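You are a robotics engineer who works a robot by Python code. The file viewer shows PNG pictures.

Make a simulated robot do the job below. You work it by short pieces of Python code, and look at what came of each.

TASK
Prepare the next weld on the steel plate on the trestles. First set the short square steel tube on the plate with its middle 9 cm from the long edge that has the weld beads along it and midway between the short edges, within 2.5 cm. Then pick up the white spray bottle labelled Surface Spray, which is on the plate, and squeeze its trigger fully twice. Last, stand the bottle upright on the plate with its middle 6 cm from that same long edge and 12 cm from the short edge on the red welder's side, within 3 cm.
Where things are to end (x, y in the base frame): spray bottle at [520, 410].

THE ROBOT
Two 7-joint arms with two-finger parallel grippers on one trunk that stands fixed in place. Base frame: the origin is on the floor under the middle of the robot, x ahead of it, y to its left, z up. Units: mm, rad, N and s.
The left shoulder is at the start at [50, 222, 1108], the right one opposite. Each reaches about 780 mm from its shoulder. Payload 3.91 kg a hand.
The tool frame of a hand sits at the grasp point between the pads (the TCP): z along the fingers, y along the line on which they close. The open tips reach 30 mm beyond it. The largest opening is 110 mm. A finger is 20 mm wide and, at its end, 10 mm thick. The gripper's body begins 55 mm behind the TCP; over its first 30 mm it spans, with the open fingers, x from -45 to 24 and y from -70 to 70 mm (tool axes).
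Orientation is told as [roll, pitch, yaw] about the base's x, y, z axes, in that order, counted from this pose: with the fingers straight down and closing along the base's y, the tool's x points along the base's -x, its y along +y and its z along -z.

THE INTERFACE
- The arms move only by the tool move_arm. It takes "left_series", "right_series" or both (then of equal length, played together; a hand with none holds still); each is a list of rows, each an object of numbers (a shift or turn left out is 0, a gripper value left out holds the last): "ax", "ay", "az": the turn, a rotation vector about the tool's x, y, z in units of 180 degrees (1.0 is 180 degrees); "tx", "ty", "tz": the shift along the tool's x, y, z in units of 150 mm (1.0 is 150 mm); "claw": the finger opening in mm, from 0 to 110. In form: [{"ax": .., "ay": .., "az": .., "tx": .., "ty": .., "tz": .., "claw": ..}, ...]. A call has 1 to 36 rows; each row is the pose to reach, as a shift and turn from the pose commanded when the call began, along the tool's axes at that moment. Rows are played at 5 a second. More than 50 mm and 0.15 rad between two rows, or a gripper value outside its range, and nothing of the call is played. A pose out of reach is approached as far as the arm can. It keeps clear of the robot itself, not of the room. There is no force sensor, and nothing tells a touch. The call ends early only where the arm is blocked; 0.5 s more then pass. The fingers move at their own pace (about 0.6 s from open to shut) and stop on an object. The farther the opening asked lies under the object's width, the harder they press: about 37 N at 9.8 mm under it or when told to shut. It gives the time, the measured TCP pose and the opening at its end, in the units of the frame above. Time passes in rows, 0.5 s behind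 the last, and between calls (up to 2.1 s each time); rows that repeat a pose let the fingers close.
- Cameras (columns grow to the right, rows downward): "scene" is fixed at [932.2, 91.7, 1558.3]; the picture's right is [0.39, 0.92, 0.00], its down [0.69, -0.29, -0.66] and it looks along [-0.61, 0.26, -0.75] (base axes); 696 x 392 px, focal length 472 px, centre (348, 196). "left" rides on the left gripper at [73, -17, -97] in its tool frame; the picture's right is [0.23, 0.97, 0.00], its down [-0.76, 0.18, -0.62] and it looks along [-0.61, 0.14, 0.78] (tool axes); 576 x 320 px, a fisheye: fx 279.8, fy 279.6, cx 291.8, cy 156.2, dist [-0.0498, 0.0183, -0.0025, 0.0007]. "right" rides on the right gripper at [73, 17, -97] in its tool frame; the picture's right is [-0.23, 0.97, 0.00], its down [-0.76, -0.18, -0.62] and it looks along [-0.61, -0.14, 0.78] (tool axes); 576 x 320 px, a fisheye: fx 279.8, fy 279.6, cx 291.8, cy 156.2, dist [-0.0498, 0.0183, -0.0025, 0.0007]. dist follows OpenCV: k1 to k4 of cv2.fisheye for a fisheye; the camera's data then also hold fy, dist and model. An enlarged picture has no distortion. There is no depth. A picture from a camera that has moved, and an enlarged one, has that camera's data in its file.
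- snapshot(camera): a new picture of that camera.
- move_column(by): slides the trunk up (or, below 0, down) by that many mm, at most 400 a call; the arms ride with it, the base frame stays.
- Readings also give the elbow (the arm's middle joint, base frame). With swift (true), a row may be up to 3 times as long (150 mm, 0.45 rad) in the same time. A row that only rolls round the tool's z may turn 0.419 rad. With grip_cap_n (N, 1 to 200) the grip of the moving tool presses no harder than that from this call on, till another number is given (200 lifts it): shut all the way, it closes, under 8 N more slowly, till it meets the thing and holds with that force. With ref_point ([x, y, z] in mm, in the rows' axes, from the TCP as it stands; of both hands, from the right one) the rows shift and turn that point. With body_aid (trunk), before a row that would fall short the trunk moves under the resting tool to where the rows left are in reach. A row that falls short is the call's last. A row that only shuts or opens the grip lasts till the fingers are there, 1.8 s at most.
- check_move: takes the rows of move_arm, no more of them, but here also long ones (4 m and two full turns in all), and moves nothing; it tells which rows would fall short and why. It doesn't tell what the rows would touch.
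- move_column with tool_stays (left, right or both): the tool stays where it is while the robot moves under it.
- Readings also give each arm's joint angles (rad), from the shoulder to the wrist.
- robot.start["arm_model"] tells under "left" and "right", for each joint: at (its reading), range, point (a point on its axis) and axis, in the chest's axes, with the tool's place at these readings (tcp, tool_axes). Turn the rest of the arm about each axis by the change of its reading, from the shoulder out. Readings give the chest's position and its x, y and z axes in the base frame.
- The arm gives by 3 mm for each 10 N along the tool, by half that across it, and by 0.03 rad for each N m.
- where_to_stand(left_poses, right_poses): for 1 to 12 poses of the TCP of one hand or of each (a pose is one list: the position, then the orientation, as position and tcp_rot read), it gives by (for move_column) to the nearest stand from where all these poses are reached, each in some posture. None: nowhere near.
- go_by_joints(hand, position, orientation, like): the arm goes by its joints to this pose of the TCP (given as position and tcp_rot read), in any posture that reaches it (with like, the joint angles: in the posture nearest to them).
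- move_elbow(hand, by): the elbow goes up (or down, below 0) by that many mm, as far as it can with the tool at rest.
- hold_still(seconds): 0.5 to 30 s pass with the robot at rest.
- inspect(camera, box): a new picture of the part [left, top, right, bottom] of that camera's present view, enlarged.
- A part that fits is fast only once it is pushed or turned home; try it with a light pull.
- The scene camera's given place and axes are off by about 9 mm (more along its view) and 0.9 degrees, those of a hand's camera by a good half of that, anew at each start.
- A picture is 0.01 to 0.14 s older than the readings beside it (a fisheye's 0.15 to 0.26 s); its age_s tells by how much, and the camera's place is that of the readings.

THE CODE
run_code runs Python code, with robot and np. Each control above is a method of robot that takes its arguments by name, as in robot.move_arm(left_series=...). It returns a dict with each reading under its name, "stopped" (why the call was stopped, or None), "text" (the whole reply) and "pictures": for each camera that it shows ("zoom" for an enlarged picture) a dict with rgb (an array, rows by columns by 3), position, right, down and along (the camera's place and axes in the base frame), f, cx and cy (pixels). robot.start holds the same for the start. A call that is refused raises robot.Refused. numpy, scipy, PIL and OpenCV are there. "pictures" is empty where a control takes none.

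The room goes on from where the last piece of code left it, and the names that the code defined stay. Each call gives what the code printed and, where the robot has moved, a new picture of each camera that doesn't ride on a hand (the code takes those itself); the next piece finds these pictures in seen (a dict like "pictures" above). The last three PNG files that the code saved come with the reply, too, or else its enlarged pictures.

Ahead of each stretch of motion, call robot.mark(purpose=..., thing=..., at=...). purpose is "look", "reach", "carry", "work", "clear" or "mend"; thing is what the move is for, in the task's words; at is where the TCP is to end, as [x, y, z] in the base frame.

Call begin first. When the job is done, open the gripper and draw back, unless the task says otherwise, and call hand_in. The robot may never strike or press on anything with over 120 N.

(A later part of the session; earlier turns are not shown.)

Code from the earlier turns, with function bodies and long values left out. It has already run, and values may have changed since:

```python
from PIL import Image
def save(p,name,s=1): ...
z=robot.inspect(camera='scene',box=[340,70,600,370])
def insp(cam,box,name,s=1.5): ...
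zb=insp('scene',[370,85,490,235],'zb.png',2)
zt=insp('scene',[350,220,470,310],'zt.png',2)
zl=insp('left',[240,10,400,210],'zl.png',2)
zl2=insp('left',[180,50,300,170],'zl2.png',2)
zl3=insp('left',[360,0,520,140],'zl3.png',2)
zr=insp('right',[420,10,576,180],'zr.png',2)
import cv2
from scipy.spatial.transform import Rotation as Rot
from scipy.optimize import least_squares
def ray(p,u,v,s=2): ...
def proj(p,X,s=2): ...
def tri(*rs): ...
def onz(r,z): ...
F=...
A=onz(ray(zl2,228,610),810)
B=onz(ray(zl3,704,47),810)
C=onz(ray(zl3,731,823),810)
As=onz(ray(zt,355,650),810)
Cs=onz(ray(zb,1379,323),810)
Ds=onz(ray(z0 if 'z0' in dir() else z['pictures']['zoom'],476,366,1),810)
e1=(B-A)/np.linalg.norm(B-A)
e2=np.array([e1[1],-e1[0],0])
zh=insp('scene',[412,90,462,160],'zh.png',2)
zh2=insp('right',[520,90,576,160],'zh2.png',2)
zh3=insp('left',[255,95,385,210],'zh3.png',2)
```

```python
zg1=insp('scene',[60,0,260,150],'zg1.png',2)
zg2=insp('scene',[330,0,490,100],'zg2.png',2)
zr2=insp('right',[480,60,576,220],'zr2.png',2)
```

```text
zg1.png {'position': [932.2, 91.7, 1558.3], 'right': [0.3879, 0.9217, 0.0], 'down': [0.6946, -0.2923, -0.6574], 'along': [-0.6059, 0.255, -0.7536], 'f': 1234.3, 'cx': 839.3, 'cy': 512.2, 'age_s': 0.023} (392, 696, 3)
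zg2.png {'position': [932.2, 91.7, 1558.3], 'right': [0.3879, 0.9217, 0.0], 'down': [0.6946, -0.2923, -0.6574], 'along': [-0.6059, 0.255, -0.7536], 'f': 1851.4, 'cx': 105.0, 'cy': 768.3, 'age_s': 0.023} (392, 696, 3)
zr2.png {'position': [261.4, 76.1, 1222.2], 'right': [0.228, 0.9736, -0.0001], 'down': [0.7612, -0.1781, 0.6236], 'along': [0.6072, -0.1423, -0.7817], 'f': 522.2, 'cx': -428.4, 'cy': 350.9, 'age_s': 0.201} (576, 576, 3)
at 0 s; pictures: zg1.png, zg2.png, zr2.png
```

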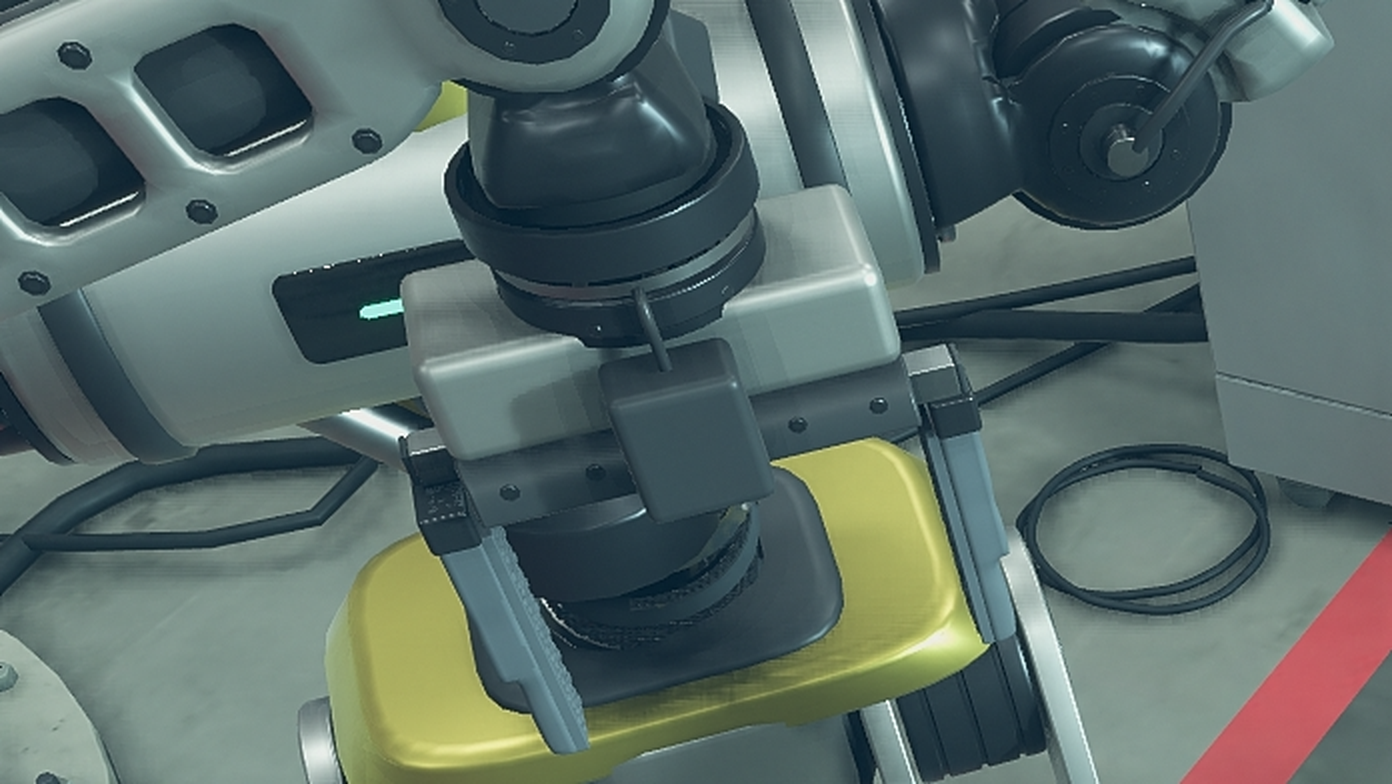

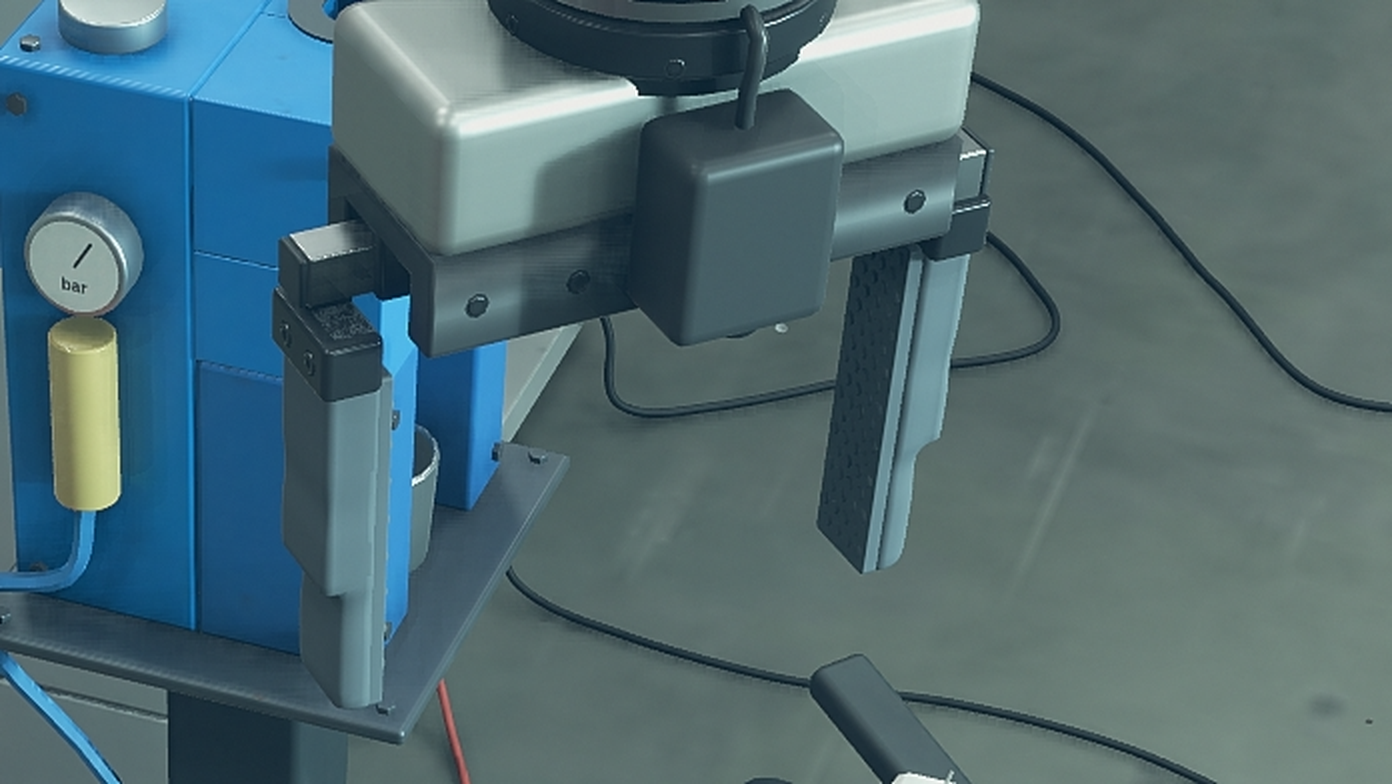

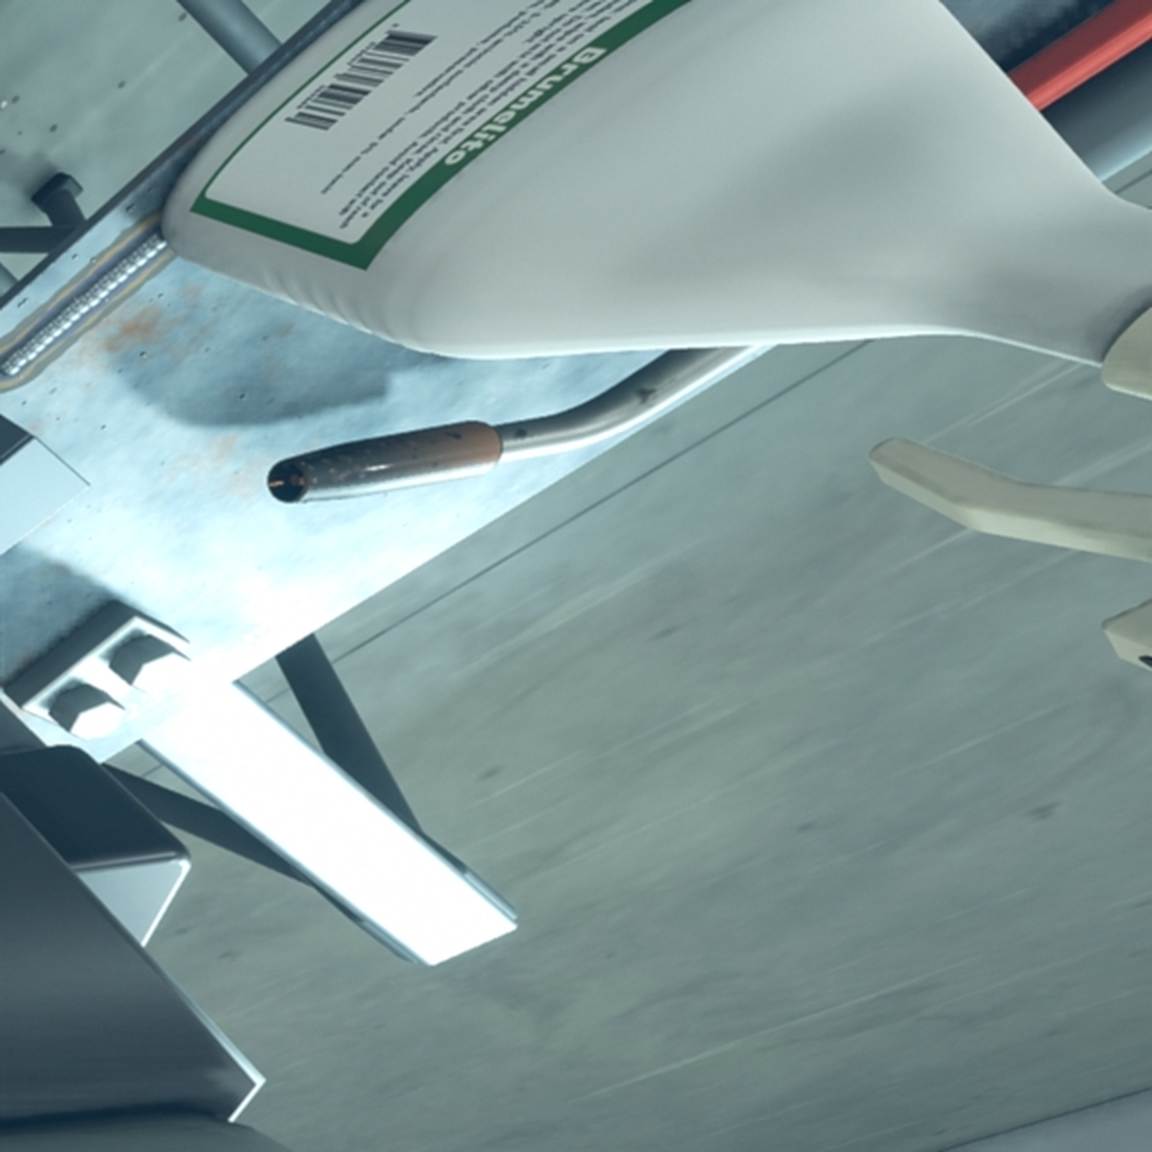

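```python
from PIL import ImageDraw
R0m=np.diag([-1.,1,-1])
def rotm(rpy): return Rot.from_euler('xyz',rpy).as_matrix()@R0m
def rpy_of(R): return Rot.from_matrix(R@R0m.T).as_euler('xyz')
st=robot.start
def tips(pos,rpy,w):
    R=rotm(rpy);return np.array([np.array(pos)+R@np.array([x,s*w/2,30]) for s in(-1,1) for x in (-10,10)])
tl=tips(st['left_position'],st['left_tcp_rot'],110);tr=tips(st['right_position'],st['right_tcp_rot'],110)
def overlay(p,polys,name,s=2,pts=None):
    im=Image.fromarray(np.asarray(p['rgb']).astype(np.uint8));im=im.resize((int(im.width*s),int(im.height*s)),Image.LANCZOS)
    d=ImageDraw.Draw(im)
    for P in polys:
        uv=proj(p,P,s);d.line([tuple(a) for a in uv],fill=(255,0,0),width=1)
    if pts is not None:
        for u,v in proj(p,pts,s): d.ellipse([u-3,v-3,u+3,v+3],outline=(255,255,0))
    im.save(name)
print(proj(zg2,tl),proj(zg1,tr))
fl=robot.inspect(camera='left',box=[150,50,430,200])['pictures']['zoom']
fr=robot.inspect(camera='right',box=[150,50,430,200])['pictures']['zoom']
overlay(fl,[],'fl.png',2,tl);overlay(fr,[],'fr.png',2,tr)
print(proj(fl,tl),proj(fr,tr))
```

```text
[[378.3 705.8]
 [337.6 651. ]
 [858.2 581.4]
 [811.6 530.5]] [[571.2 743.6]
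 [562.9 699.1]
 [966.7 642.5]
 [952.1 601.4]]
[[201.8 558.4]
 [200.  431.7]
 [894.6 692.9]
 [950.2 590.6]] [[289.1 691.1]
 [235.1 590. ]
 [975.7 558.5]
 [978.1 433.2]]
at 0 s; pictures: fl.png, fr.png
```

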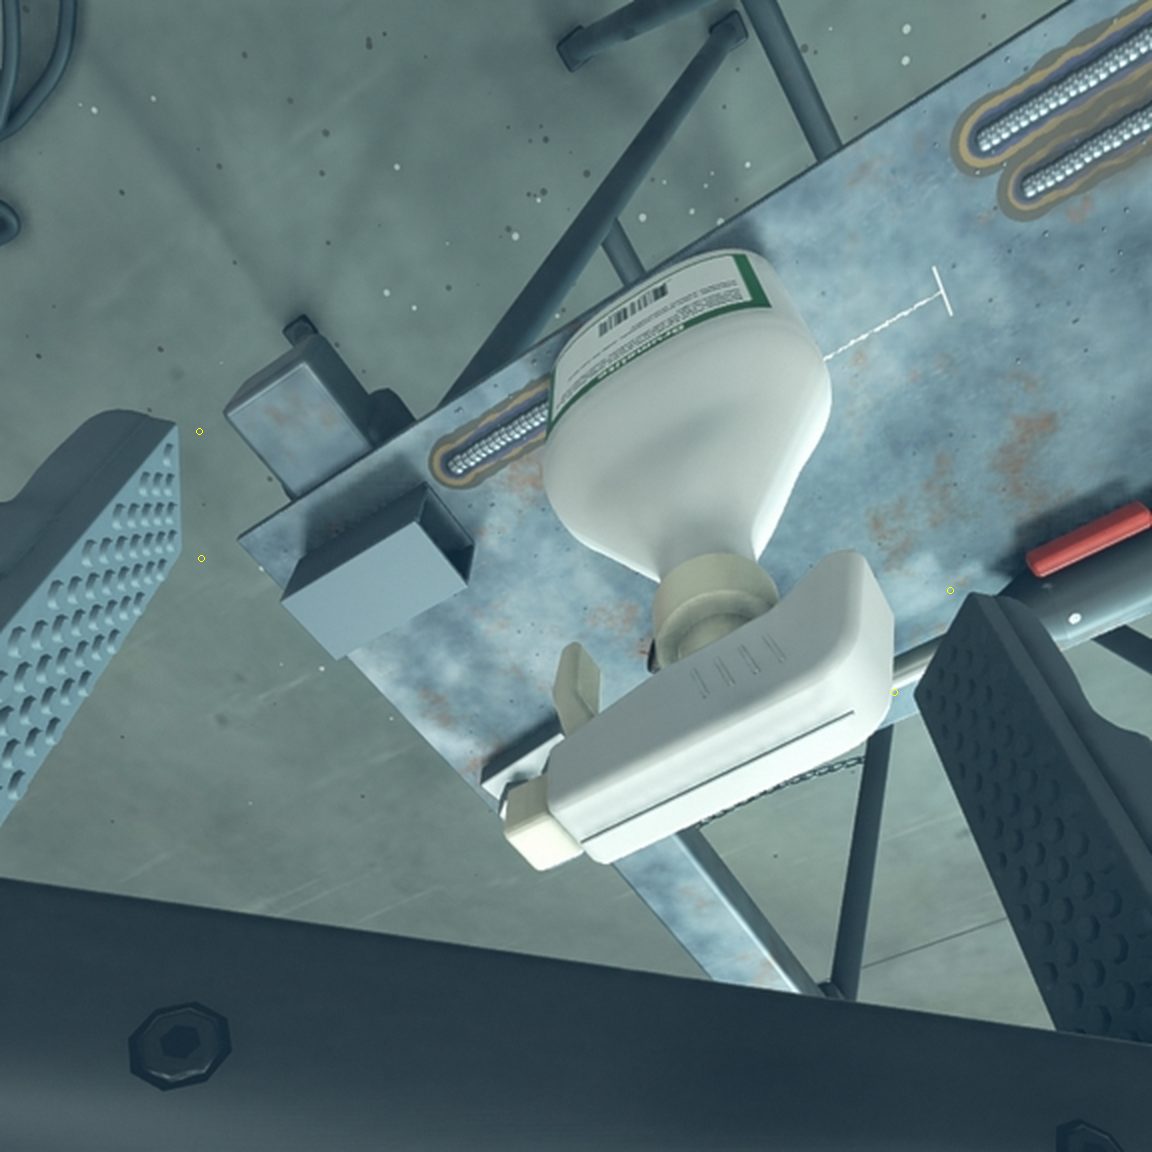

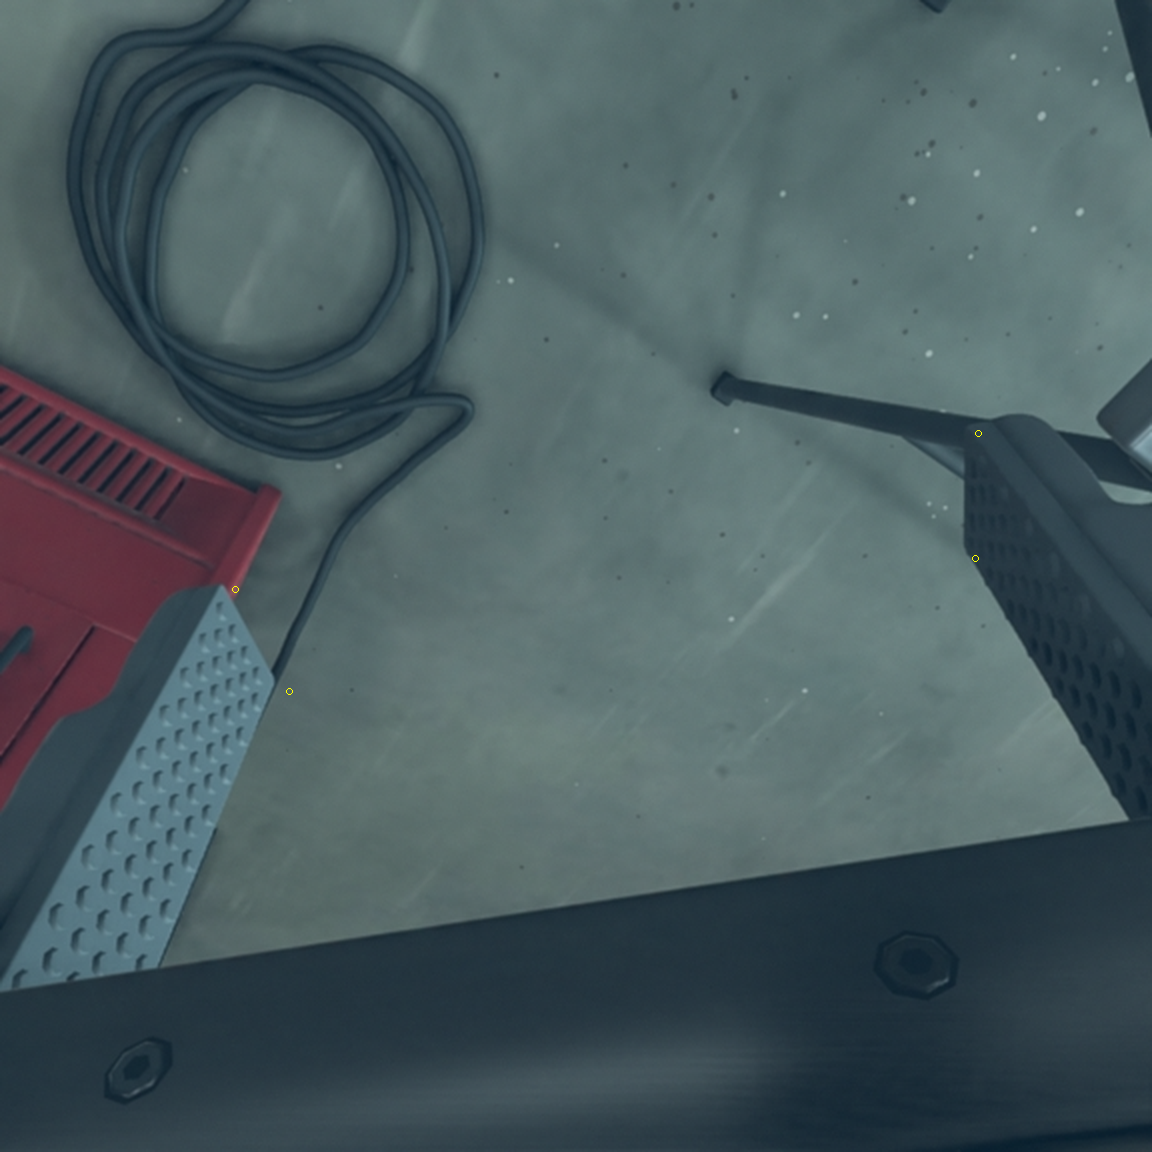

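```python
camof={}
def tag(c,*ps):
    for p in ps: p['cam']=c
z0=z['pictures']['zoom'] if 'pictures' in z else z
tag('scene',zb,zt,zh,zg1,zg2,z0);tag('left',zl,zl2,zl3,zh3,fl);tag('right',zr,zh2,zr2,fr)
def corr(p,x):
    M=np.stack([p['right'],p['down'],p['along']],1)
    U,_,Vt=np.linalg.svd(M);M=U@Vt
    q=dict(p);q['position']=np.array(p['position'])+M@x[:3]
    M2=M@Rot.from_rotvec(x[3:]).as_matrix()
    q['right'],q['down'],q['along']=M2.T
    return q
known=[(fl,181,548,tl[0]),(fl,178,424,tl[1]),(fl,915,696,tl[2]),(fl,970,594,tl[3]),
(fr,275,679,tr[0]),(fr,221,585,tr[1]),(fr,965,547,tr[2]),(fr,966,424,tr[3]),
(zg2,384,703,tl[0]),(zg2,862,573,tl[2]),(zg2,818,524,tl[3]),(zg1,588,749,tr[0]),(zg1,982,641,tr[2])]
F2={k:list(v) for k,v in F.items() if k not in('trig','seam1','seam2')}
F2['seam1']=[(zh,645,343),(zh3,307,934)];F2['seam2']=[(zh,758,96),(zh3,966,618)]
F2['noz']=[(zh,601,484),(zr,1044,1058)]
F2['wire']=[(zt,1233,299),(zh3,446,472),(zr2,268,484)]
F2['T2'].append((zr2,89,484))
F2['foot']=[(fl,299,330),(fr,722,387),(zr,146,911)][1:]
F2.pop('foot')
F2['foot2']=[(fl,569,51),(zr,254,704)]
F2['bead1']=[(zl3,165,484),(zr,903,567)]
plane=['A','chalk','C','T4b']
cams=['scene','left','right']
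keys=list(F2)
X0=np.array([tri(*[ray(*a) for a in F2[k]])[0] for k in keys])
def res(x,det=False):
    c={n:x[6*i:6*i+6] for i,n in enumerate(cams)};P=x[18:].reshape(-1,3);r=[]
    for i,n in enumerate(cams):
        sc=1 if n=='scene' else .6
        r+=list(c[n][:3]/(np.array([4,4,8])*sc))+list(c[n][3:]/(0.009*sc))
    for p,u,v,X in known:
        q=corr(p,c[p['cam']]);dist=np.linalg.norm(X-q['position'])
        sig=max(2.,2*p['f']*(0.5 if p['cam']!='scene' else 1.0)/dist)
        r+=list((proj(q,X)[0]-[u,v])/sig)
    for k,X in zip(keys,P):
        for p,u,v in F2[k]:
            q=corr(p,c[p['cam']]);e=(proj(q,X)[0]-[u,v]);r+=list(e/2.5)
            if det: print(k,p['cam'],e)
    zs=np.array([P[keys.index(k)][2] for k in plane]);r+=list((zs-zs.mean())/0.7)
    zs=np.array([P[keys.index(k)][2] for k in ['T1','T2','T3','T4']]);r+=list((zs-zs.mean())/0.5)
    return np.array(r)
sol=least_squares(res,np.r_[np.zeros(18),X0.ravel()],loss='soft_l1',x_scale=np.r_[np.tile([1,1,1,.002,.002,.002],3),np.ones(X0.size)])
CC={n:sol.x[6*i:6*i+6] for i,n in enumerate(cams)}
for n in cams: print(n,CC[n][:3],np.degrees(CC[n][3:]).round(2).tolist())
PT=dict(zip(keys,sol.x[18:].reshape(-1,3)))
for k in keys: print(k,PT[k])
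r=res(sol.x,True);print(r[18:18+26])
```

```text
scene [-1.3  0.6 -5.2] [-0.09, -0.12, 0.38]
left [ 0.1 -0.5  7.5] [0.13, -0.12, -0.1]
right [1.5 0.5 0.5] [-0.36, 0.15, -0.06]
A [560.7 287.9 806.4]
T1 [508.4 374.1 844.9]
T2 [536.  401.  845.3]
T3 [592.1 345.5 844.9]
T4 [564.9 317.8 845.1]
T4b [564.3 317.7 807.2]
chalk [376.7 568.8 806.9]
bead2 [335.3 584.2 807.4]
C [385.5 854.2 806.9]
cl1 [244.9 673.5 808.2]
cl2 [241.8 696.5 808.8]
s1 [423.  745.8 843.9]
s2 [490.  679.7 844.8]
noz [ 464.6  424.1 1063.3]
wire [567.7 490.7 825.2]
seam1 [ 453.1  435.8 1076.2]
seam2 [ 407.   481.9 1072.8]
foot2 [390.8 403.4  27. ]
bead1 [325.  559.9 807. ]
A scene [-0.2 -1. ]
A left [-0.3  1.1]
T1 scene [ 0.2 -0.8]
T1 left [-0.4  0.4]
T2 scene [-0.4  2.1]
T2 left [ 0.4 -0.9]
T2 right [1.3 0.1]
T3 scene [-0.1 -0.5]
T3 left [-0.2  0.5]
T4 scene [1.5 0.1]
T4 left [-0.9 -0.8]
T4b scene [0.1 0.8]
T4b left [ 0.3 -0.8]
chalk scene [0.1 0. ]
chalk left [ 0.4 -0.3]
chalk right [-0.6  0.4]
bead2 scene [ 0.5 -0.2]
bead2 left [-0.7  0.4]
bead2 right [-0.1 -1.2]
C scene [ 0.1 -0.1]
C left [-0.1 -0.1]
cl1 scene [ 1.7 -0.9]
cl1 left [-1.  -0.7]
cl2 scene [ 0.1 -0. ]
cl2 left [-0. -0.]
s1 scene [-0.7  0.7]
s1 left [0.7 0.5]
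s2 scene [-1.   0.8]
s2 left [1.1 0.8]
noz scene [ 0.1 -0.1]
noz right [-0.2 -0. ]
wire scene [-0.5 -0.1]
wire left [0.7 0.1]
wire right [-0.5  0.7]
seam1 scene [ 0.2 -0.1]
seam1 left [-0.1 -0.1]
seam2 scene [-0.  0.]
seam2 left [0. 0.]
foot2 left [ 0.3 -0.8]
foot2 right [0.2 1.9]
bead1 left [-0.3  0.6]
bead1 right [-0.2 -1.2]
[ 0.4  2.3  0.2 -0.9 -1.2  0.7  0.4 -1.   0.4  0.9 -0.1 -1.7 -0.2  0.7  0.1 -0.3  0.4 -0.4 -0.   0.2 -0.6 -0.1  0.1 -0.6 -0.9  0.9]
at 0 s; pictures: none, as the robot has not moved
```

```python
def C_(p): return corr(p,CC[p['cam']])
ZP=807.
A=PT['A'].copy();A[2]=ZP
B=onz(ray(C_(zl3),704,47),ZP);Cc=PT['C'];D=onz(ray(C_(z0),476,366,1),ZP)
e1=np.array([-1,1,0])/2**.5;e2=np.array([1,1,0])/2**.5;ez=np.array([0,0,1.])
def P(a,b,h): return A+a*e1+b*e2+h*ez
def Q(X): X=np.array(X)-A;return np.array([X@e1,X@e2,X@ez])
for k,v in dict(B=B,C=Cc,D=D,**PT).items(): print(k,Q(v))
print('given bottle goal',Q([520,410,ZP]))
def rectify(q,fn,ur,vr,name,k=5,step=10):
    us=np.arange(ur[0],ur[1],1/k);vs=np.arange(vr[1],vr[0],-1/k)
    U,V=np.meshgrid(us,vs)
    X=fn(U.reshape(-1,1),V.reshape(-1,1))
    uv=(proj(q,X,1)-.5).astype(np.float32).reshape(len(vs),len(us),2)
    im=cv2.remap(np.asarray(q['rgb']).astype(np.uint8),uv[...,0],uv[...,1],cv2.INTER_CUBIC)
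    im=Image.fromarray(im);d=ImageDraw.Draw(im,'RGBA')
    for u in np.arange(np.ceil(ur[0]/step)*step,ur[1],step):
        d.line([((u-ur[0])*k,0),((u-ur[0])*k,im.height)],fill=(255,0,0,70));d.text(((u-ur[0])*k+2,2),str(int(u)),fill=(255,255,0,255))
    for v in np.arange(np.ceil(vr[0]/step)*step,vr[1],step):
        d.line([(0,(vr[1]-v)*k),(im.width,(vr[1]-v)*k)],fill=(255,0,0,70));d.text((2,(vr[1]-v)*k+1),str(int(v)),fill=(255,255,0,255))
    if name: im.save(name)
    return im
zr3=robot.inspect(camera='right',box=[420,0,576,320])['pictures']['zoom'];tag('right',zr3)
rectify(C_(zr),lambda u,v:P(u,28.4,v),(140,300),(-20,290),'ra.png',3.5)
rectify(C_(zr3),lambda u,v:P(u,28.4,v),(140,300),(150,290),'rb.png',6)
rectify(C_(zh3),lambda u,v:P(u,28.4-13,v),(140,300),(150,290),'rc.png',6)
```

```text
Traceback (most recent call last):
  File "code9", line 9, in <module>
    for k,v in dict(B=B,C=Cc,D=D,**PT).items(): print(k,Q(v))
               ~~~~^^^^^^^^^^^^^^^^^^^
TypeError: dict() got multiple values for keyword argument 'C'
at 0 s; pictures: none, as the robot has not moved
```

```python
for k,v in dict(B=B,D=D,**PT).items(): print(k,Q(v))
print('given bottle goal',Q([520,410,ZP]))
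def rectify(q,fn,ur,vr,name,k=5,step=10):
    us=np.arange(ur[0],ur[1],1/k);vs=np.arange(vr[1],vr[0],-1/k)
    U,V=np.meshgrid(us,vs)
    X=fn(U.reshape(-1,1),V.reshape(-1,1))
    uv=(proj(q,X,1)-.5).astype(np.float32).reshape(len(vs),len(us),2)
    im=cv2.remap(np.asarray(q['rgb']).astype(np.uint8),uv[...,0],uv[...,1],cv2.INTER_CUBIC)
    im=Image.fromarray(im);d=ImageDraw.Draw(im,'RGBA')
    for u in np.arange(np.ceil(ur[0]/step)*step,ur[1],step):
        d.line([((u-ur[0])*k,0),((u-ur[0])*k,im.height)],fill=(255,0,0,70));d.text(((u-ur[0])*k+2,2),str(int(u)),fill=(255,255,0,255))
    for v in np.arange(np.ceil(vr[0]/step)*step,vr[1],step):
        d.line([(0,(vr[1]-v)*k),(im.width,(vr[1]-v)*k)],fill=(255,0,0,70));d.text((2,(vr[1]-v)*k+1),str(int(v)),fill=(255,255,0,255))
    if name: im.save(name)
    return im
zr3=robot.inspect(camera='right',box=[420,0,576,320])['pictures']['zoom'];tag('right',zr3)
rectify(C_(zr),lambda u,v:P(u,28.4,v),(140,300),(-20,290),'ra.png',3.5)
rectify(C_(zr3),lambda u,v:P(u,28.4,v),(140,300),(150,290),'rb.png',6)
rectify(C_(zh3),lambda u,v:P(u,28.4-13,v),(140,300),(150,290),'rc.png',6)
```

```text
B [524.2  -0.5   0. ]
D [ -1.1 275.1  -0. ]
A [ 0.   0.  -0.6]
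T1 [97.9 24.  37.9]
T2 [97.4 62.6 38.3]
T3 [18.5 62.9 37.9]
T4 [18.2 24.2 38.1]
T4b [18.5 23.7  0.2]
chalk [328.7  68.6  -0.1]
bead2 [368.9  50.2   0.4]
C [524.2 276.6  -0.1]
cl1 [495.9  49.3   1.2]
cl2 [514.4  63.4   1.8]
s1 [421.1 226.4  36.9]
s2 [327.  227.   37.8]
noz [164.2  28.4 256.3]
wire [138.4 148.4  18.2]
seam1 [180.6  28.6 269.2]
seam2 [245.9  28.5 265.8]
foot2 [ 201.8  -38.5 -780. ]
bead1 [359.   25.7  -0. ]
given bottle goal [115.1  57.6   0. ]
at 0 s; pictures: ra.png, rb.png, rc.png
```

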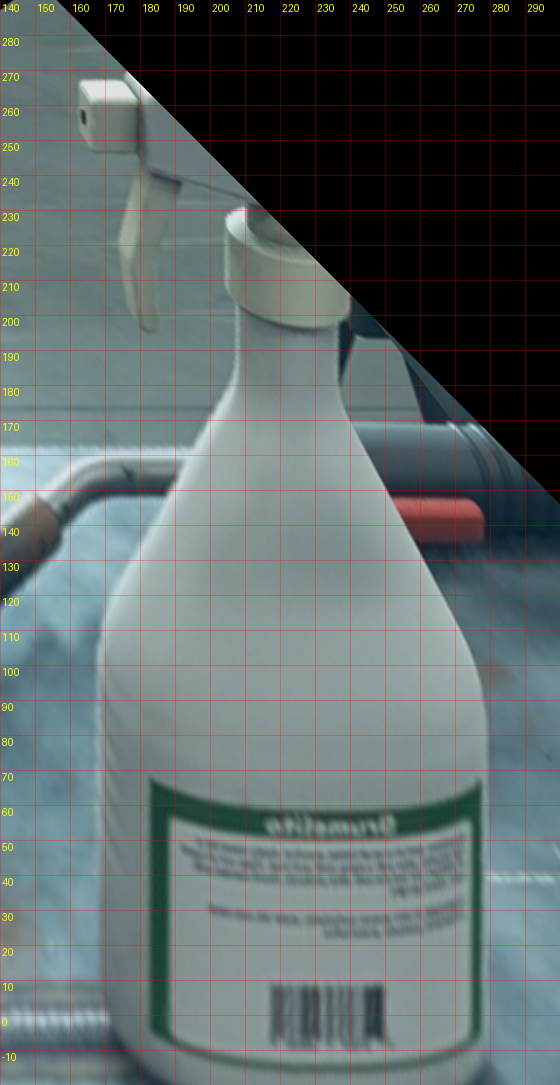

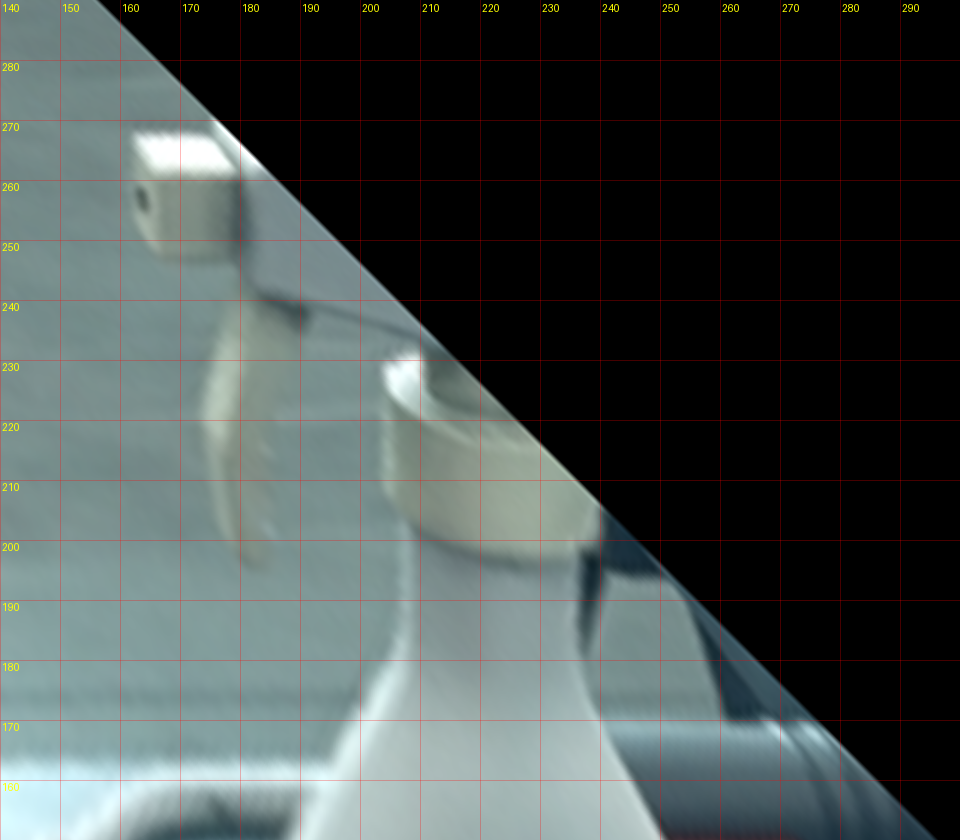

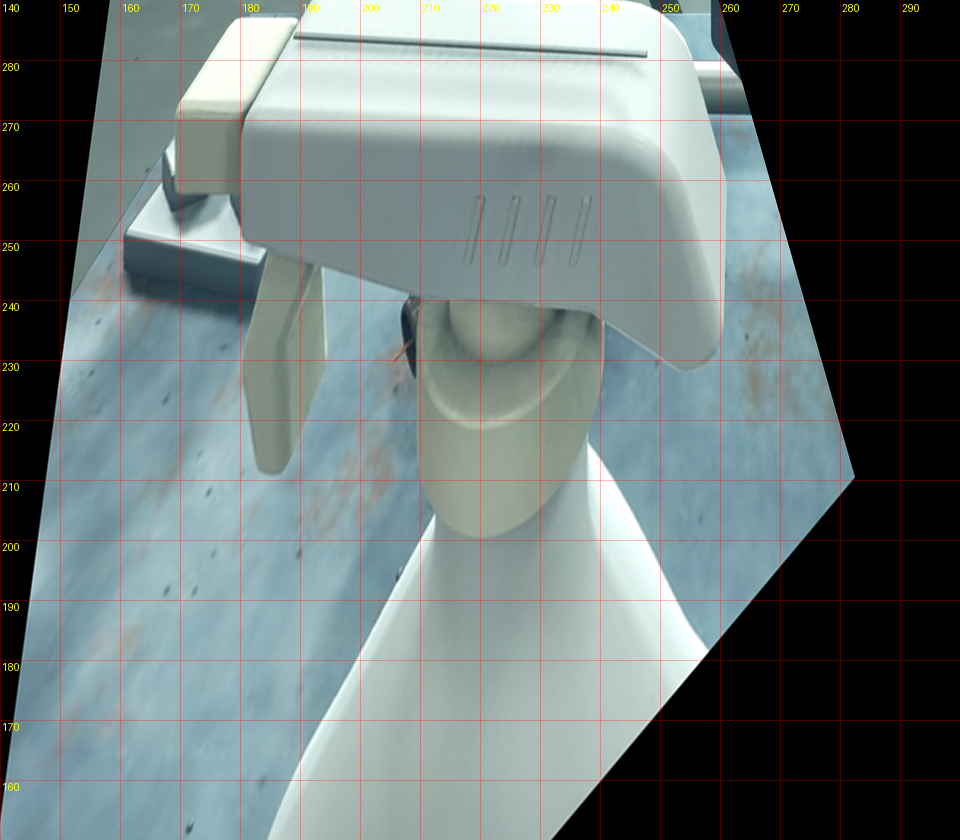

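```python
from scipy.interpolate import CubicSpline, PchipInterpolator
def Rz(a): return Rot.from_euler('z',a,degrees=True).as_matrix()
def Rlean(psi,lean): # yaw psi; wrist leans toward the camera (+x) side by lean
    return Rz(psi)@R0m@Rot.from_euler('y',-lean,degrees=True).as_matrix()
cmd={'left':(np.array([367.9,416.7,1137.0]),R0m.copy()),'right':(np.array([335.8,60.6,1124.7]),R0m.copy())}
def rows_from(hand,poses):
    p0,R0=cmd[hand];out=[]
    for p,R,c in poses:
        t=R0.T@(p-p0)/150;a=Rot.from_matrix(R0.T@R).as_rotvec()/np.pi
        r=dict(tx=t[0],ty=t[1],tz=t[2],ax=a[0],ay=a[1],az=a[2])
        if c is not None: r['claw']=c
        out.append({k:float(v) for k,v in r.items()})
    return out
def timed(fn,vmax=42,wmax=.135,acc=.34,n=None,ends=(True,True)):
    # fn(s)->(p,R,claw), s in 0..1; rows evenly paced, eased at the ends
    ss=np.linspace(0,1,600);W=[fn(s) for s in ss]
    d=[max(np.linalg.norm(b[0]-a[0])/vmax,Rot.from_matrix(a[1].T@b[1]).magnitude()/wmax,1e-6) for a,b in zip(W,W[1:])]
    L=np.r_[0,np.cumsum(d)]
    def prof(n):
        i=np.arange(n)+.5;v=np.ones(n)
        if ends[0]: v=np.minimum(v,i*acc)
        if ends[1]: v=np.minimum(v,(n-i)*acc)
        return v
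    if n is None:
        n=1
        while prof(n).sum()<L[-1]: n+=1
    v=prof(n);u=np.cumsum(v)/v.sum()*L[-1]
    return [fn(float(np.interp(x,L,ss))) for x in u]
def spline(pts,extra):
    pts=np.array(pts,float);t=np.r_[0,np.cumsum(np.linalg.norm(np.diff(pts,axis=0),axis=1))];t/=t[-1]
    return PchipInterpolator(t,np.c_[pts,np.array(extra,float)])
def leanpath(pts,extra):
    f=spline(pts,extra)
    def fn(s):
        v=f(s);return v[:3],Rlean(v[3],v[4]),float(v[5])
    return fn
# bottle cloud in its own frame (a along e1, b along e2, h)
def bottle_local():
    pts=[];th=np.linspace(0,2*np.pi,48,endpoint=False)
    for h in np.arange(0,226,5):
        a=np.interp(h,[0,100,115,180,203,204,226],[54,54,48,14,14,17,17]);b=np.interp(h,[0,100,130,180,203,204,226],[30,30,27,14,14,17,17])
        n=np.interp(h,[100,180],[2.8,2]);c,s=np.cos(th),np.sin(th)
        pts+=list(np.c_[a*np.sign(c)*abs(c)**(2/n),b*np.sign(s)*abs(s)**(2/n),np.full(48,h)])
    for a in np.arange(-58,39,4):
        for b in(-11,0,11):
            for h in np.linspace(np.interp(a,[-58,-45,-44,15,30,38],[248,248,246,238,228,228]),269,8): pts.append([a,b,h])
    for h in np.arange(196,246,4):
        for b in(-7,7): pts.append([np.interp(h,[196,220,246],[-42,-47,-41]),b,h])
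    return np.array(pts)
BL=bottle_local()
def bottle_at(O): return O+BL[:,:1]*e1+BL[:,1:2]*e2+BL[:,2:]*ez
BO=P(222,28.4,0);BW=bottle_at(BO)
def boxd(X,lo,hi): return np.linalg.norm(np.maximum(np.maximum(np.array(lo)-X,X-np.array(hi)),0),axis=1).min()
def clear(p,R,w,cloud,hand='left',held=None):
    X=(cloud-p)@R;w=w/2;d={}
    d['fing']=min(boxd(X,[-10,w,-55],[10,w+15,30]),boxd(X,[-10,-w-15,-55],[10,-w,30]))
    d['body']=min(boxd(X,[-25,-70,-110],[25,70,-55]),boxd(X,[-46,-20,-100],[-24,20,-55]))
    d['wrist']=min(np.linalg.norm(X-[0,0,zz],axis=1).min()-rr for zz,rr in[(-125,46),(-155,46),(-190,58)])
    d['cam']=np.linalg.norm(X-[73,-17 if hand=='left' else 17,-105],axis=1).min()-38
    if held is not None:
        Rh,ph,half=held;d['held']=boxd((X-ph)@Rh,-half,half)
    return d
def report(poses,cloud,hand='left',held=None):
    ds=[clear(p,R,c,cloud,hand,held) for p,R,c in poses]
    print(len(poses),'rows; min clearances',{k:(round(min(d[k] for d in ds)),int(np.argmin([d[k] for d in ds]))) for k in ds[0]})
LE=20
Rp=Rlean(135,LE);print(Rp*100)
tubeC=P(58,43.4,19)
pg=P(33,43.4,38.5);print(pg,rpy_of(Rp)*100)
pre=pg-70*Rp[:,2]
path1=timed(leanpath([cmd['left'][0],[450,372,1135],[535,330,1050],pre+[-2,0,35],pre],[[0,0,110],[42,3,100],[95,12,80],[130,19,68],[135,LE,66]]))
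report(path1,BW)
print(robot.check_move(left_series=rows_from('left',path1+[(pg,Rp,66)]))['text'])
print(robot.where_to_stand(left_poses=[list(pg)+list(rpy_of(Rp))])['text'])
```

```text
[[ 66.4 -70.7 -24.2]
 [-66.4 -70.7  24.2]
 [-34.2   0.  -94. ]]
[568.  341.9 845.5] [  0.  -34.9 235.6]
21 rows; min clearances {'fing': (32, 1), 'body': (82, 12), 'wrist': (122, 13), 'cam': (162, 9)}
left hand would fall short: row 16, 17, 18, 19, 20, 21, 22 (row 16: joint 1, 2 at its end (1 is at the shoulder); short by 9.0 mm and 0.052 rad; another posture of the arm reaches the last pose; with body_aid the robot looks for a place from which the rows are in reach)
by: None
at 0 s; pictures: scene
```

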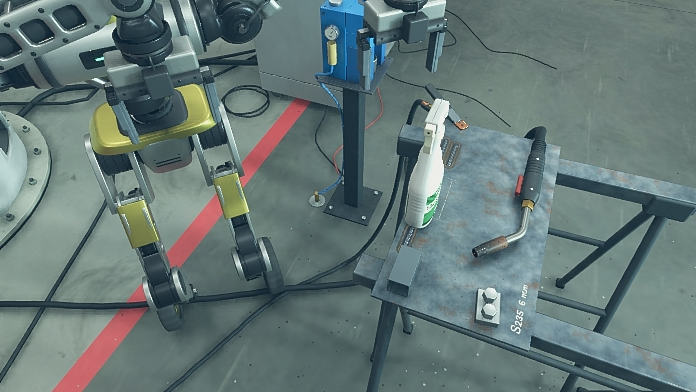

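```python
AM=robot.start['arm_model']
chest=np.array([0,0,1107.3])
def fk(hand,q,chest=chest,full=False):
    m=AM[hand];R=np.eye(3);t=np.zeros(3);pts=[]
    for i in range(7):
        a=np.array(m['axis'][i]);a/=np.linalg.norm(a);p=np.array(m['point'][i])
        pts.append(R@p+t+chest)
        Ri=Rot.from_rotvec(a*(q[i]-m['at'][i])).as_matrix()
        t=t+R@(p-Ri@p);R=R@Ri
    T=np.array(m['tool_axes']).T;U,_,Vt=np.linalg.svd(T);T=U@Vt
    if full: return R@np.array(m['tcp'])+t+chest,R@T,np.array(pts)
    return R@np.array(m['tcp'])+t+chest,R@T
def ik(hand,p,R,q0,chest=chest,w=1.0):
    rg=np.array(AM[hand]['range']);q0=np.clip(q0,rg[:,0]+.011,rg[:,1]-.011)
    def f(q):
        a,b=fk(hand,q,chest);return np.r_[a-p,300*Rot.from_matrix(R.T@b).as_rotvec(),w*(q-q0)]
    s=least_squares(f,q0,bounds=(rg[:,0]+.01,rg[:,1]-.01));return s.x,np.linalg.norm(s.fun[:6])
qL=np.array(AM['left']['at']);qR=np.array(AM['right']['at'])
for q4 in[0.035,.1,.2,.3,.5,.7]:
    q=qL.copy();q[3]=q4;_,_,pts=fk('left',q,full=True);print(q4,round(np.linalg.norm(pts[5]-pts[1]),1),end='; ')
print()
rng=np.random.default_rng(0);rg=np.array(AM['left']['range'])
for i in range(14):
    q,e=ik('left',pg,Rp,rng.uniform(rg[:,0],rg[:,1]),w=.3)
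    if e<1: print(q.round(2).tolist(),round(e,2),fk('left',q,full=True)[2][3])
for le in(0,10,15,20):
    R=Rlean(135,le);print(le,robot.where_to_stand(left_poses=[list(pg)+list(rpy_of(R))]))
```

```text
0.035 586.3; 0.1 586.9; 0.2 586.7; 0.3 585.0; 0.5 577.3; 0.7 563.9; 
[1.65, 0.28, -2.56, 0.54, -0.89, 1.47, -0.69] 0.0 [ 339.3  294.7 1113.1]
[1.65, -0.02, 2.56, 0.55, 0.32, 1.38, -0.99] 0.0 [ 348.2  227.7 1113.9]
[1.45, -0.14, 1.67, 0.54, -1.93, -1.54, 1.98] 0.0 [ 345.1  201.  1069.6]
[1.36, -0.13, 1.33, 0.54, -1.61, -1.63, 1.96] 0.01 [ 342.1  202.4 1050.1]
[1.26, -0.08, 0.91, 0.55, 1.94, 1.75, -1.16] 0.0 [ 337.4  213.  1028. ]
[1.52, 0.38, -1.92, 0.54, -1.48, 1.62, -0.63] 0.01 [ 332.4  315.7 1084.8]
[1.2, 0.28, -0.56, 0.54, 0.37, -1.9, 2.34] 0.0 [ 325.3  293.5 1017.4]
0 {'stopped': None, 'text': 'by: 0.0', 'by': 0.0, 'pictures': {}}
10 {'stopped': None, 'text': 'by: 0.0', 'by': 0.0, 'pictures': {}}
15 {'stopped': None, 'text': 'by: None', 'by': None, 'pictures': {}}
20 {'stopped': None, 'text': 'by: None', 'by': None, 'pictures': {}}
at 0 s; pictures: scene
```

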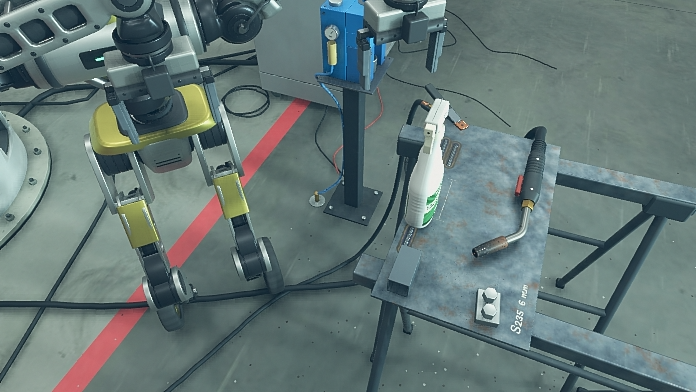

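```python
def jpath(hand,qa,qb,n=40): return [fk(hand,qa+(qb-qa)*s,full=True) for s in np.linspace(0,1,n)]
def jrep(qa,qb,show=False):
    W=jpath('left',qa,qb);ps=np.array([w[0] for w in W]);a,b=ps[0],ps[-1];u=(b-a)/np.linalg.norm(b-a)
    dev=np.linalg.norm(ps-a-np.outer(np.clip((ps-a)@u,0,np.linalg.norm(b-a)),u),axis=1).max()
    cl=min(min(clear(w[0],w[1],110,BW).values()) for w in W)
    print('  dev %.0f sink %.0f len %.0f clear %.0f maxtilt %.0f'%(dev,min(a[2],b[2])-ps[:,2].min(),np.linalg.norm(np.diff(ps,axis=0),axis=1).sum(),cl,max(np.degrees(np.arccos(-w[1][2,2])) for w in W)))
    if show:
        for w in W[::4]+W[-1:]: print('   ',w[0],'z',(w[1][:,2]*100).round(),'elbow',w[2][3])
for name,p,R in[('A pre',pre,Rp),('A hi',np.array([540,330,1050.]),Rlean(110,0)),('mid',np.array([480,320,1140.]),Rlean(60,0)),('mid0',np.array([480,320,1140.]),Rlean(0,0)),('B pre',pre,Rlean(-45,-LE))]:
    for q0 in([1.5,.4,-1.9,.8,1.6,-1.6,1.5],[1.3,.5,-1.2,.8,1.,-1.6,1.5],[1.8,.4,-2.4,.8,2.3,-1.6,1.5]):
        q,e=ik('left',p,R,np.array(q0),w=.5);print(name,q.round(2).tolist(),round(e,1));jrep(qL,q)
```

```text
A pre [1.59, 0.26, -1.88, 0.34, 1.63, -1.75, 2.41] 0.0
  dev 246 sink 131 len 742 clear -36 maxtilt 37
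A pre [1.48, 0.25, -1.18, 0.34, 0.96, -1.86, 2.38] 0.0
  dev 253 sink 100 len 732 clear -6 maxtilt 24
A pre [1.68, 0.2, -2.53, 0.34, 2.26, -1.65, 2.37] 0.0
  dev 258 sink 166 len 789 clear -44 maxtilt 50
A hi [1.92, 0.75, -1.72, 1.11, 1.76, -1.76, 2.28] 0.0
  dev 167 sink 92 len 505 clear -32 maxtilt 30
A hi [1.61, 0.72, -1.13, 1.11, 1.38, -2.0, 2.28] 0.0
  dev 169 sink 77 len 502 clear -17 maxtilt 22
A hi [2.27, 0.59, -2.48, 1.11, 2.28, -1.46, 2.14] 0.0
  dev 168 sink 123 len 564 clear -43 maxtilt 44
mid [2.07, 0.83, -1.61, 1.28, 1.81, -1.98, 1.54] 0.0
  dev 123 sink 114 len 444 clear 0 maxtilt 29
mid [2.05, 0.83, -1.57, 1.28, 1.79, -2.0, 1.55] 0.0
  dev 123 sink 113 len 442 clear 0 maxtilt 28
mid [2.45, 0.72, -2.28, 1.28, 2.18, -1.71, 1.42] 0.0
  dev 139 sink 137 len 488 clear -26 maxtilt 39
mid0 [2.05, 0.83, -1.57, 1.28, 1.79, -2.0, 0.5] 0.0
  dev 123 sink 113 len 442 clear 0 maxtilt 28
mid0 [2.05, 0.83, -1.57, 1.28, 1.79, -2.0, 0.5] 0.0
  dev 123 sink 113 len 442 clear 0 maxtilt 28
mid0 [2.37, 0.76, -2.12, 1.28, 2.08, -1.77, 0.41] 0.0
  dev 133 sink 131 len 472 clear -15 maxtilt 36
B pre [1.59, 0.26, -1.87, 0.34, 1.62, -1.76, -0.73] 0.0
  dev 246 sink 131 len 742 clear -34 maxtilt 37
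B pre [1.5, 0.26, -1.31, 0.34, 1.09, -1.84, -0.75] 0.0
  dev 250 sink 105 len 730 clear -34 maxtilt 26
B pre [1.66, 0.21, -2.38, 0.34, 2.12, -1.67, -0.75] 0.0
  dev 253 sink 158 len 776 clear -42 maxtilt 47
at 0 s; pictures: none, as the robot has not moved
```

```python
s0=cmd['left'][0]
tests={
'left-back':([s0,[290,470,1120],[230,440,1020],[330,330,980],[480,300,980],pre],[[0,0,110],[0,10,110],[10,20,100],[50,20,80],[100,20,70],[135,LE,66]]),
'back':([s0,[300,390,1100],[300,320,1000],[450,290,970],pre],[[0,0,110],[10,20,110],[40,20,100],[100,20,70],[135,LE,66]]),
'lean':([s0,[420,350,1120],[480,310,1020],pre],[[0,0,110],[10,45,110],[60,30,100],[135,LE,66]]),
}
for k,(a,b) in tests.items():
    pth=timed(leanpath(a,b),vmax=48,wmax=.145);print(k,len(pth),robot.check_move(left_series=rows_from('left',pth[:36]))['text'])
q1,e=ik('left',s0+[0,0,55],R0m,qL,w=.5);print(q1.round(2).tolist(),e)
for p,psi,le in[([500,330,1190],45,20),([500,330,1190],45,35),([480,330,1190],20,30),([520,330,1170],45,25),([450,330,1190],45,20)]:
    for q0 in([1.5,.8,-1.,1.2,1.2,-1.6,1.2],[1.8,.8,-1.5,1.2,1.6,-1.6,1.2],[1.,.7,-.5,1.2,.8,-1.6,1.2]):
        q,e=ik('left',np.array(p,float),Rlean(psi,le),np.array(q0),w=.5);print(p,psi,le,q.round(2).tolist(),round(e,1),end='');jrep(q1,q)
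```

```text
left-back 23 left hand would fall short: row 9 (row 9: joint 4 at its end (1 is at the shoulder); short by 35.0 mm and 0.14 rad; another posture of the arm reaches the last pose; with body_aid the robot looks for a place from which the rows are in reach)
back 21 left hand would fall short: row 18, 19, 20, 21 (row 18: joint 1, 2 at its end (1 is at the shoulder); short by 22.0 mm and 0.087 rad; another posture of the arm reaches the last pose; with body_aid the robot looks for a place from which the rows are in reach)
lean 25 left hand would fall short: row 19, 20, 21, 22, 23, 24, 25 (row 19: joint 1, 2 at its end (1 is at the shoulder); short by 5.0 mm and 0.035 rad; another posture of the arm reaches the last pose; with body_aid the robot looks for a place from which the rows are in reach)
[-0.12, 2.27, 0.38, 1.46, 2.26, -1.81, 0.16] 0.0004927088112859591
[500, 330, 1190] 45 20 [2.11, 0.78, -1.51, 1.33, 1.49, -2.0, 1.25] 0.0  dev 175 sink 150 len 564 clear 0 maxtilt 22
[500, 330, 1190] 45 20 [2.12, 0.78, -1.53, 1.33, 1.5, -1.99, 1.25] 0.0  dev 175 sink 151 len 564 clear 0 maxtilt 23
[500, 330, 1190] 45 20 [2.11, 0.78, -1.51, 1.33, 1.49, -2.0, 1.25] 0.0  dev 175 sink 150 len 564 clear 0 maxtilt 22
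[500, 330, 1190] 45 35 [2.03, 0.83, -1.41, 1.56, 1.23, -2.0, 1.32] 0.0  dev 176 sink 149 len 557 clear 0 maxtilt 35
[500, 330, 1190] 45 35 [2.13, 0.84, -1.56, 1.56, 1.31, -1.93, 1.34] 0.0  dev 176 sink 152 len 560 clear 0 maxtilt 35
[500, 330, 1190] 45 35 [2.03, 0.83, -1.41, 1.56, 1.23, -2.0, 1.32] 0.0  dev 176 sink 149 len 557 clear 0 maxtilt 35
[480, 330, 1190] 20 30 [1.84, 0.93, -1.07, 1.65, 1.3, -2.0, 0.91] 0.0  dev 150 sink 117 len 483 clear 0 maxtilt 30
[480, 330, 1190] 20 30 [2.1, 0.98, -1.44, 1.65, 1.46, -1.84, 0.95] 0.0  dev 152 sink 123 len 493 clear 0 maxtilt 30
[480, 330, 1190] 20 30 [1.84, 0.93, -1.07, 1.65, 1.3, -2.0, 0.91] 0.0  dev 150 sink 117 len 483 clear 0 maxtilt 30
[520, 330, 1170] 45 25 [1.95, 0.77, -1.36, 1.37, 1.29, -2.0, 1.25] 0.0  dev 186 sink 141 len 577 clear 0 maxtilt 25
[520, 330, 1170] 45 25 [2.08, 0.78, -1.56, 1.38, 1.41, -1.9, 1.27] 0.0  dev 186 sink 145 len 580 clear 0 maxtilt 25
[520, 330, 1170] 45 25 [1.95, 0.77, -1.36, 1.37, 1.29, -2.0, 1.25] 0.0  dev 186 sink 141 len 577 clear 0 maxtilt 25
[450, 330, 1190] 45 20 [2.25, 0.9, -1.63, 1.56, 1.63, -2.0, 1.37] 0.0  dev 155 sink 131 len 497 clear 15 maxtilt 22
[450, 330, 1190] 45 20 [2.25, 0.9, -1.63, 1.56, 1.63, -2.0, 1.37] 0.0  dev 155 sink 131 len 497 clear 15 maxtilt 22
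[450, 330, 1190] 45 20 [2.25, 0.9, -1.63, 1.56, 1.63, -2.0, 1.37] 0.0  dev 155 sink 131 len 497 clear 15 maxtilt 22
at 0 s; pictures: scene
```

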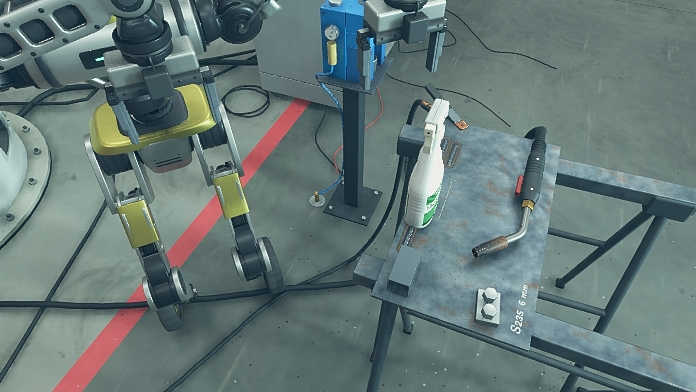

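```python
import time,re
sc=robot.start['pictures']['scene'];sc['cam']='scene'
pb=onz(ray(C_(sc),354,205,1),10);print('post base',pb)
o,d=ray(C_(sc),352,78,1);t=((pb-o)[:2]@d[:2])/(d[:2]@d[:2]);print('tray',o+t*d)
zt_=(o+t*d)[2]
print('tray corners',[onz(ray(C_(sc),u,v,1),zt_) for u,v in[(373,95),(316,78),(394,58)]])
print('trestle end',onz(ray(C_(zb),560,207),800),onz(ray(C_(zb),530,270),800))
print('clamp handle',[onz(ray(C_(zb),690,10),zz) for zz in (830,860,890)])
def plen(pth,p0): 
    ps=np.array([p0]+[a[0] for a in pth]);return np.linalg.norm(np.diff(ps,axis=0),axis=1).sum()
rng=np.random.default_rng(1);found=[];t0=time.time();n=0
while time.time()-t0<60:
    v1=np.array([rng.uniform(240,360),rng.uniform(370,480),rng.uniform(1000,1130)])
    v2=np.array([rng.uniform(280,420),rng.uniform(290,370),rng.uniform(930,1050)])
    v3=np.array([rng.uniform(450,520),rng.uniform(290,320),rng.uniform(940,1000)])
    l1=rng.uniform(-10,35);l2=rng.uniform(0,35)
    a=[s0,v1,v2,v3,pre];b=[[0,0,110],[20,l1,100],[55,l2,85],[105,(l2+LE)/2,70],[135,LE,66]]
    pth=timed(leanpath(a,b),vmax=46,wmax=.14)
    cl=min(min(clear(p,R,c,BW).values()) for p,R,c in pth)
    if cl<28: continue
    r=robot.check_move(left_series=rows_from('left',pth[:36]));n+=1
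    if 'fall short' not in r['text']: found.append((plen(pth,s0),cl,a,b,r['text']))
found.sort(key=lambda x:x[0]);print(n,len(found))
for f in found[:8]: print(round(f[0]),round(f[1]),np.array(f[2][1:4]).round().tolist(),np.array(f[3])[1:4,1].round(),f[4])
```

```text
post base [-252.9  612.2   10. ]
tray [-256.4  604.   653.9]
tray corners [array([-147.6,  628.5,  653.9]), array([-303.2,  496.5,  653.9]), array([-305.3,  781.1,  653.9])]
trestle end [164.3 561.4 800. ] [198.1 528.4 800. ]
clamp handle [array([ 88.8, 669.5, 830. ]), array([123.5, 645.7, 860. ]), array([158.2, 622. , 890. ])]
176 18
487 30 [[305.0, 414.0, 1046.0], [416.0, 304.0, 1004.0], [453.0, 293.0, 953.0]] [35. 25. 23.] every row is in reach
492 31 [[286.0, 388.0, 1010.0], [402.0, 359.0, 985.0], [498.0, 316.0, 963.0]] [22. 26. 23.] every row is in reach
497 28 [[305.0, 410.0, 1008.0], [360.0, 321.0, 991.0], [499.0, 302.0, 950.0]] [27. 33. 27.] every row is in reach
517 32 [[318.0, 407.0, 1078.0], [331.0, 360.0, 949.0], [451.0, 293.0, 971.0]] [17. 29. 25.] every row is in reach
547 32 [[323.0, 472.0, 1064.0], [378.0, 359.0, 943.0], [483.0, 293.0, 973.0]] [ 4. 29. 25.] every row is in reach
547 33 [[285.0, 445.0, 1056.0], [352.0, 366.0, 935.0], [495.0, 312.0, 951.0]] [29.  4. 12.] every row is in reach
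549 32 [[276.0, 453.0, 1021.0], [331.0, 358.0, 971.0], [467.0, 317.0, 945.0]] [29. 11. 16.] every row is in reach
565 31 [[334.0, 471.0, 1087.0], [377.0, 303.0, 933.0], [455.0, 319.0, 979.0]] [33. 12. 16.] every row is in reach
at 0 s; pictures: scene
```

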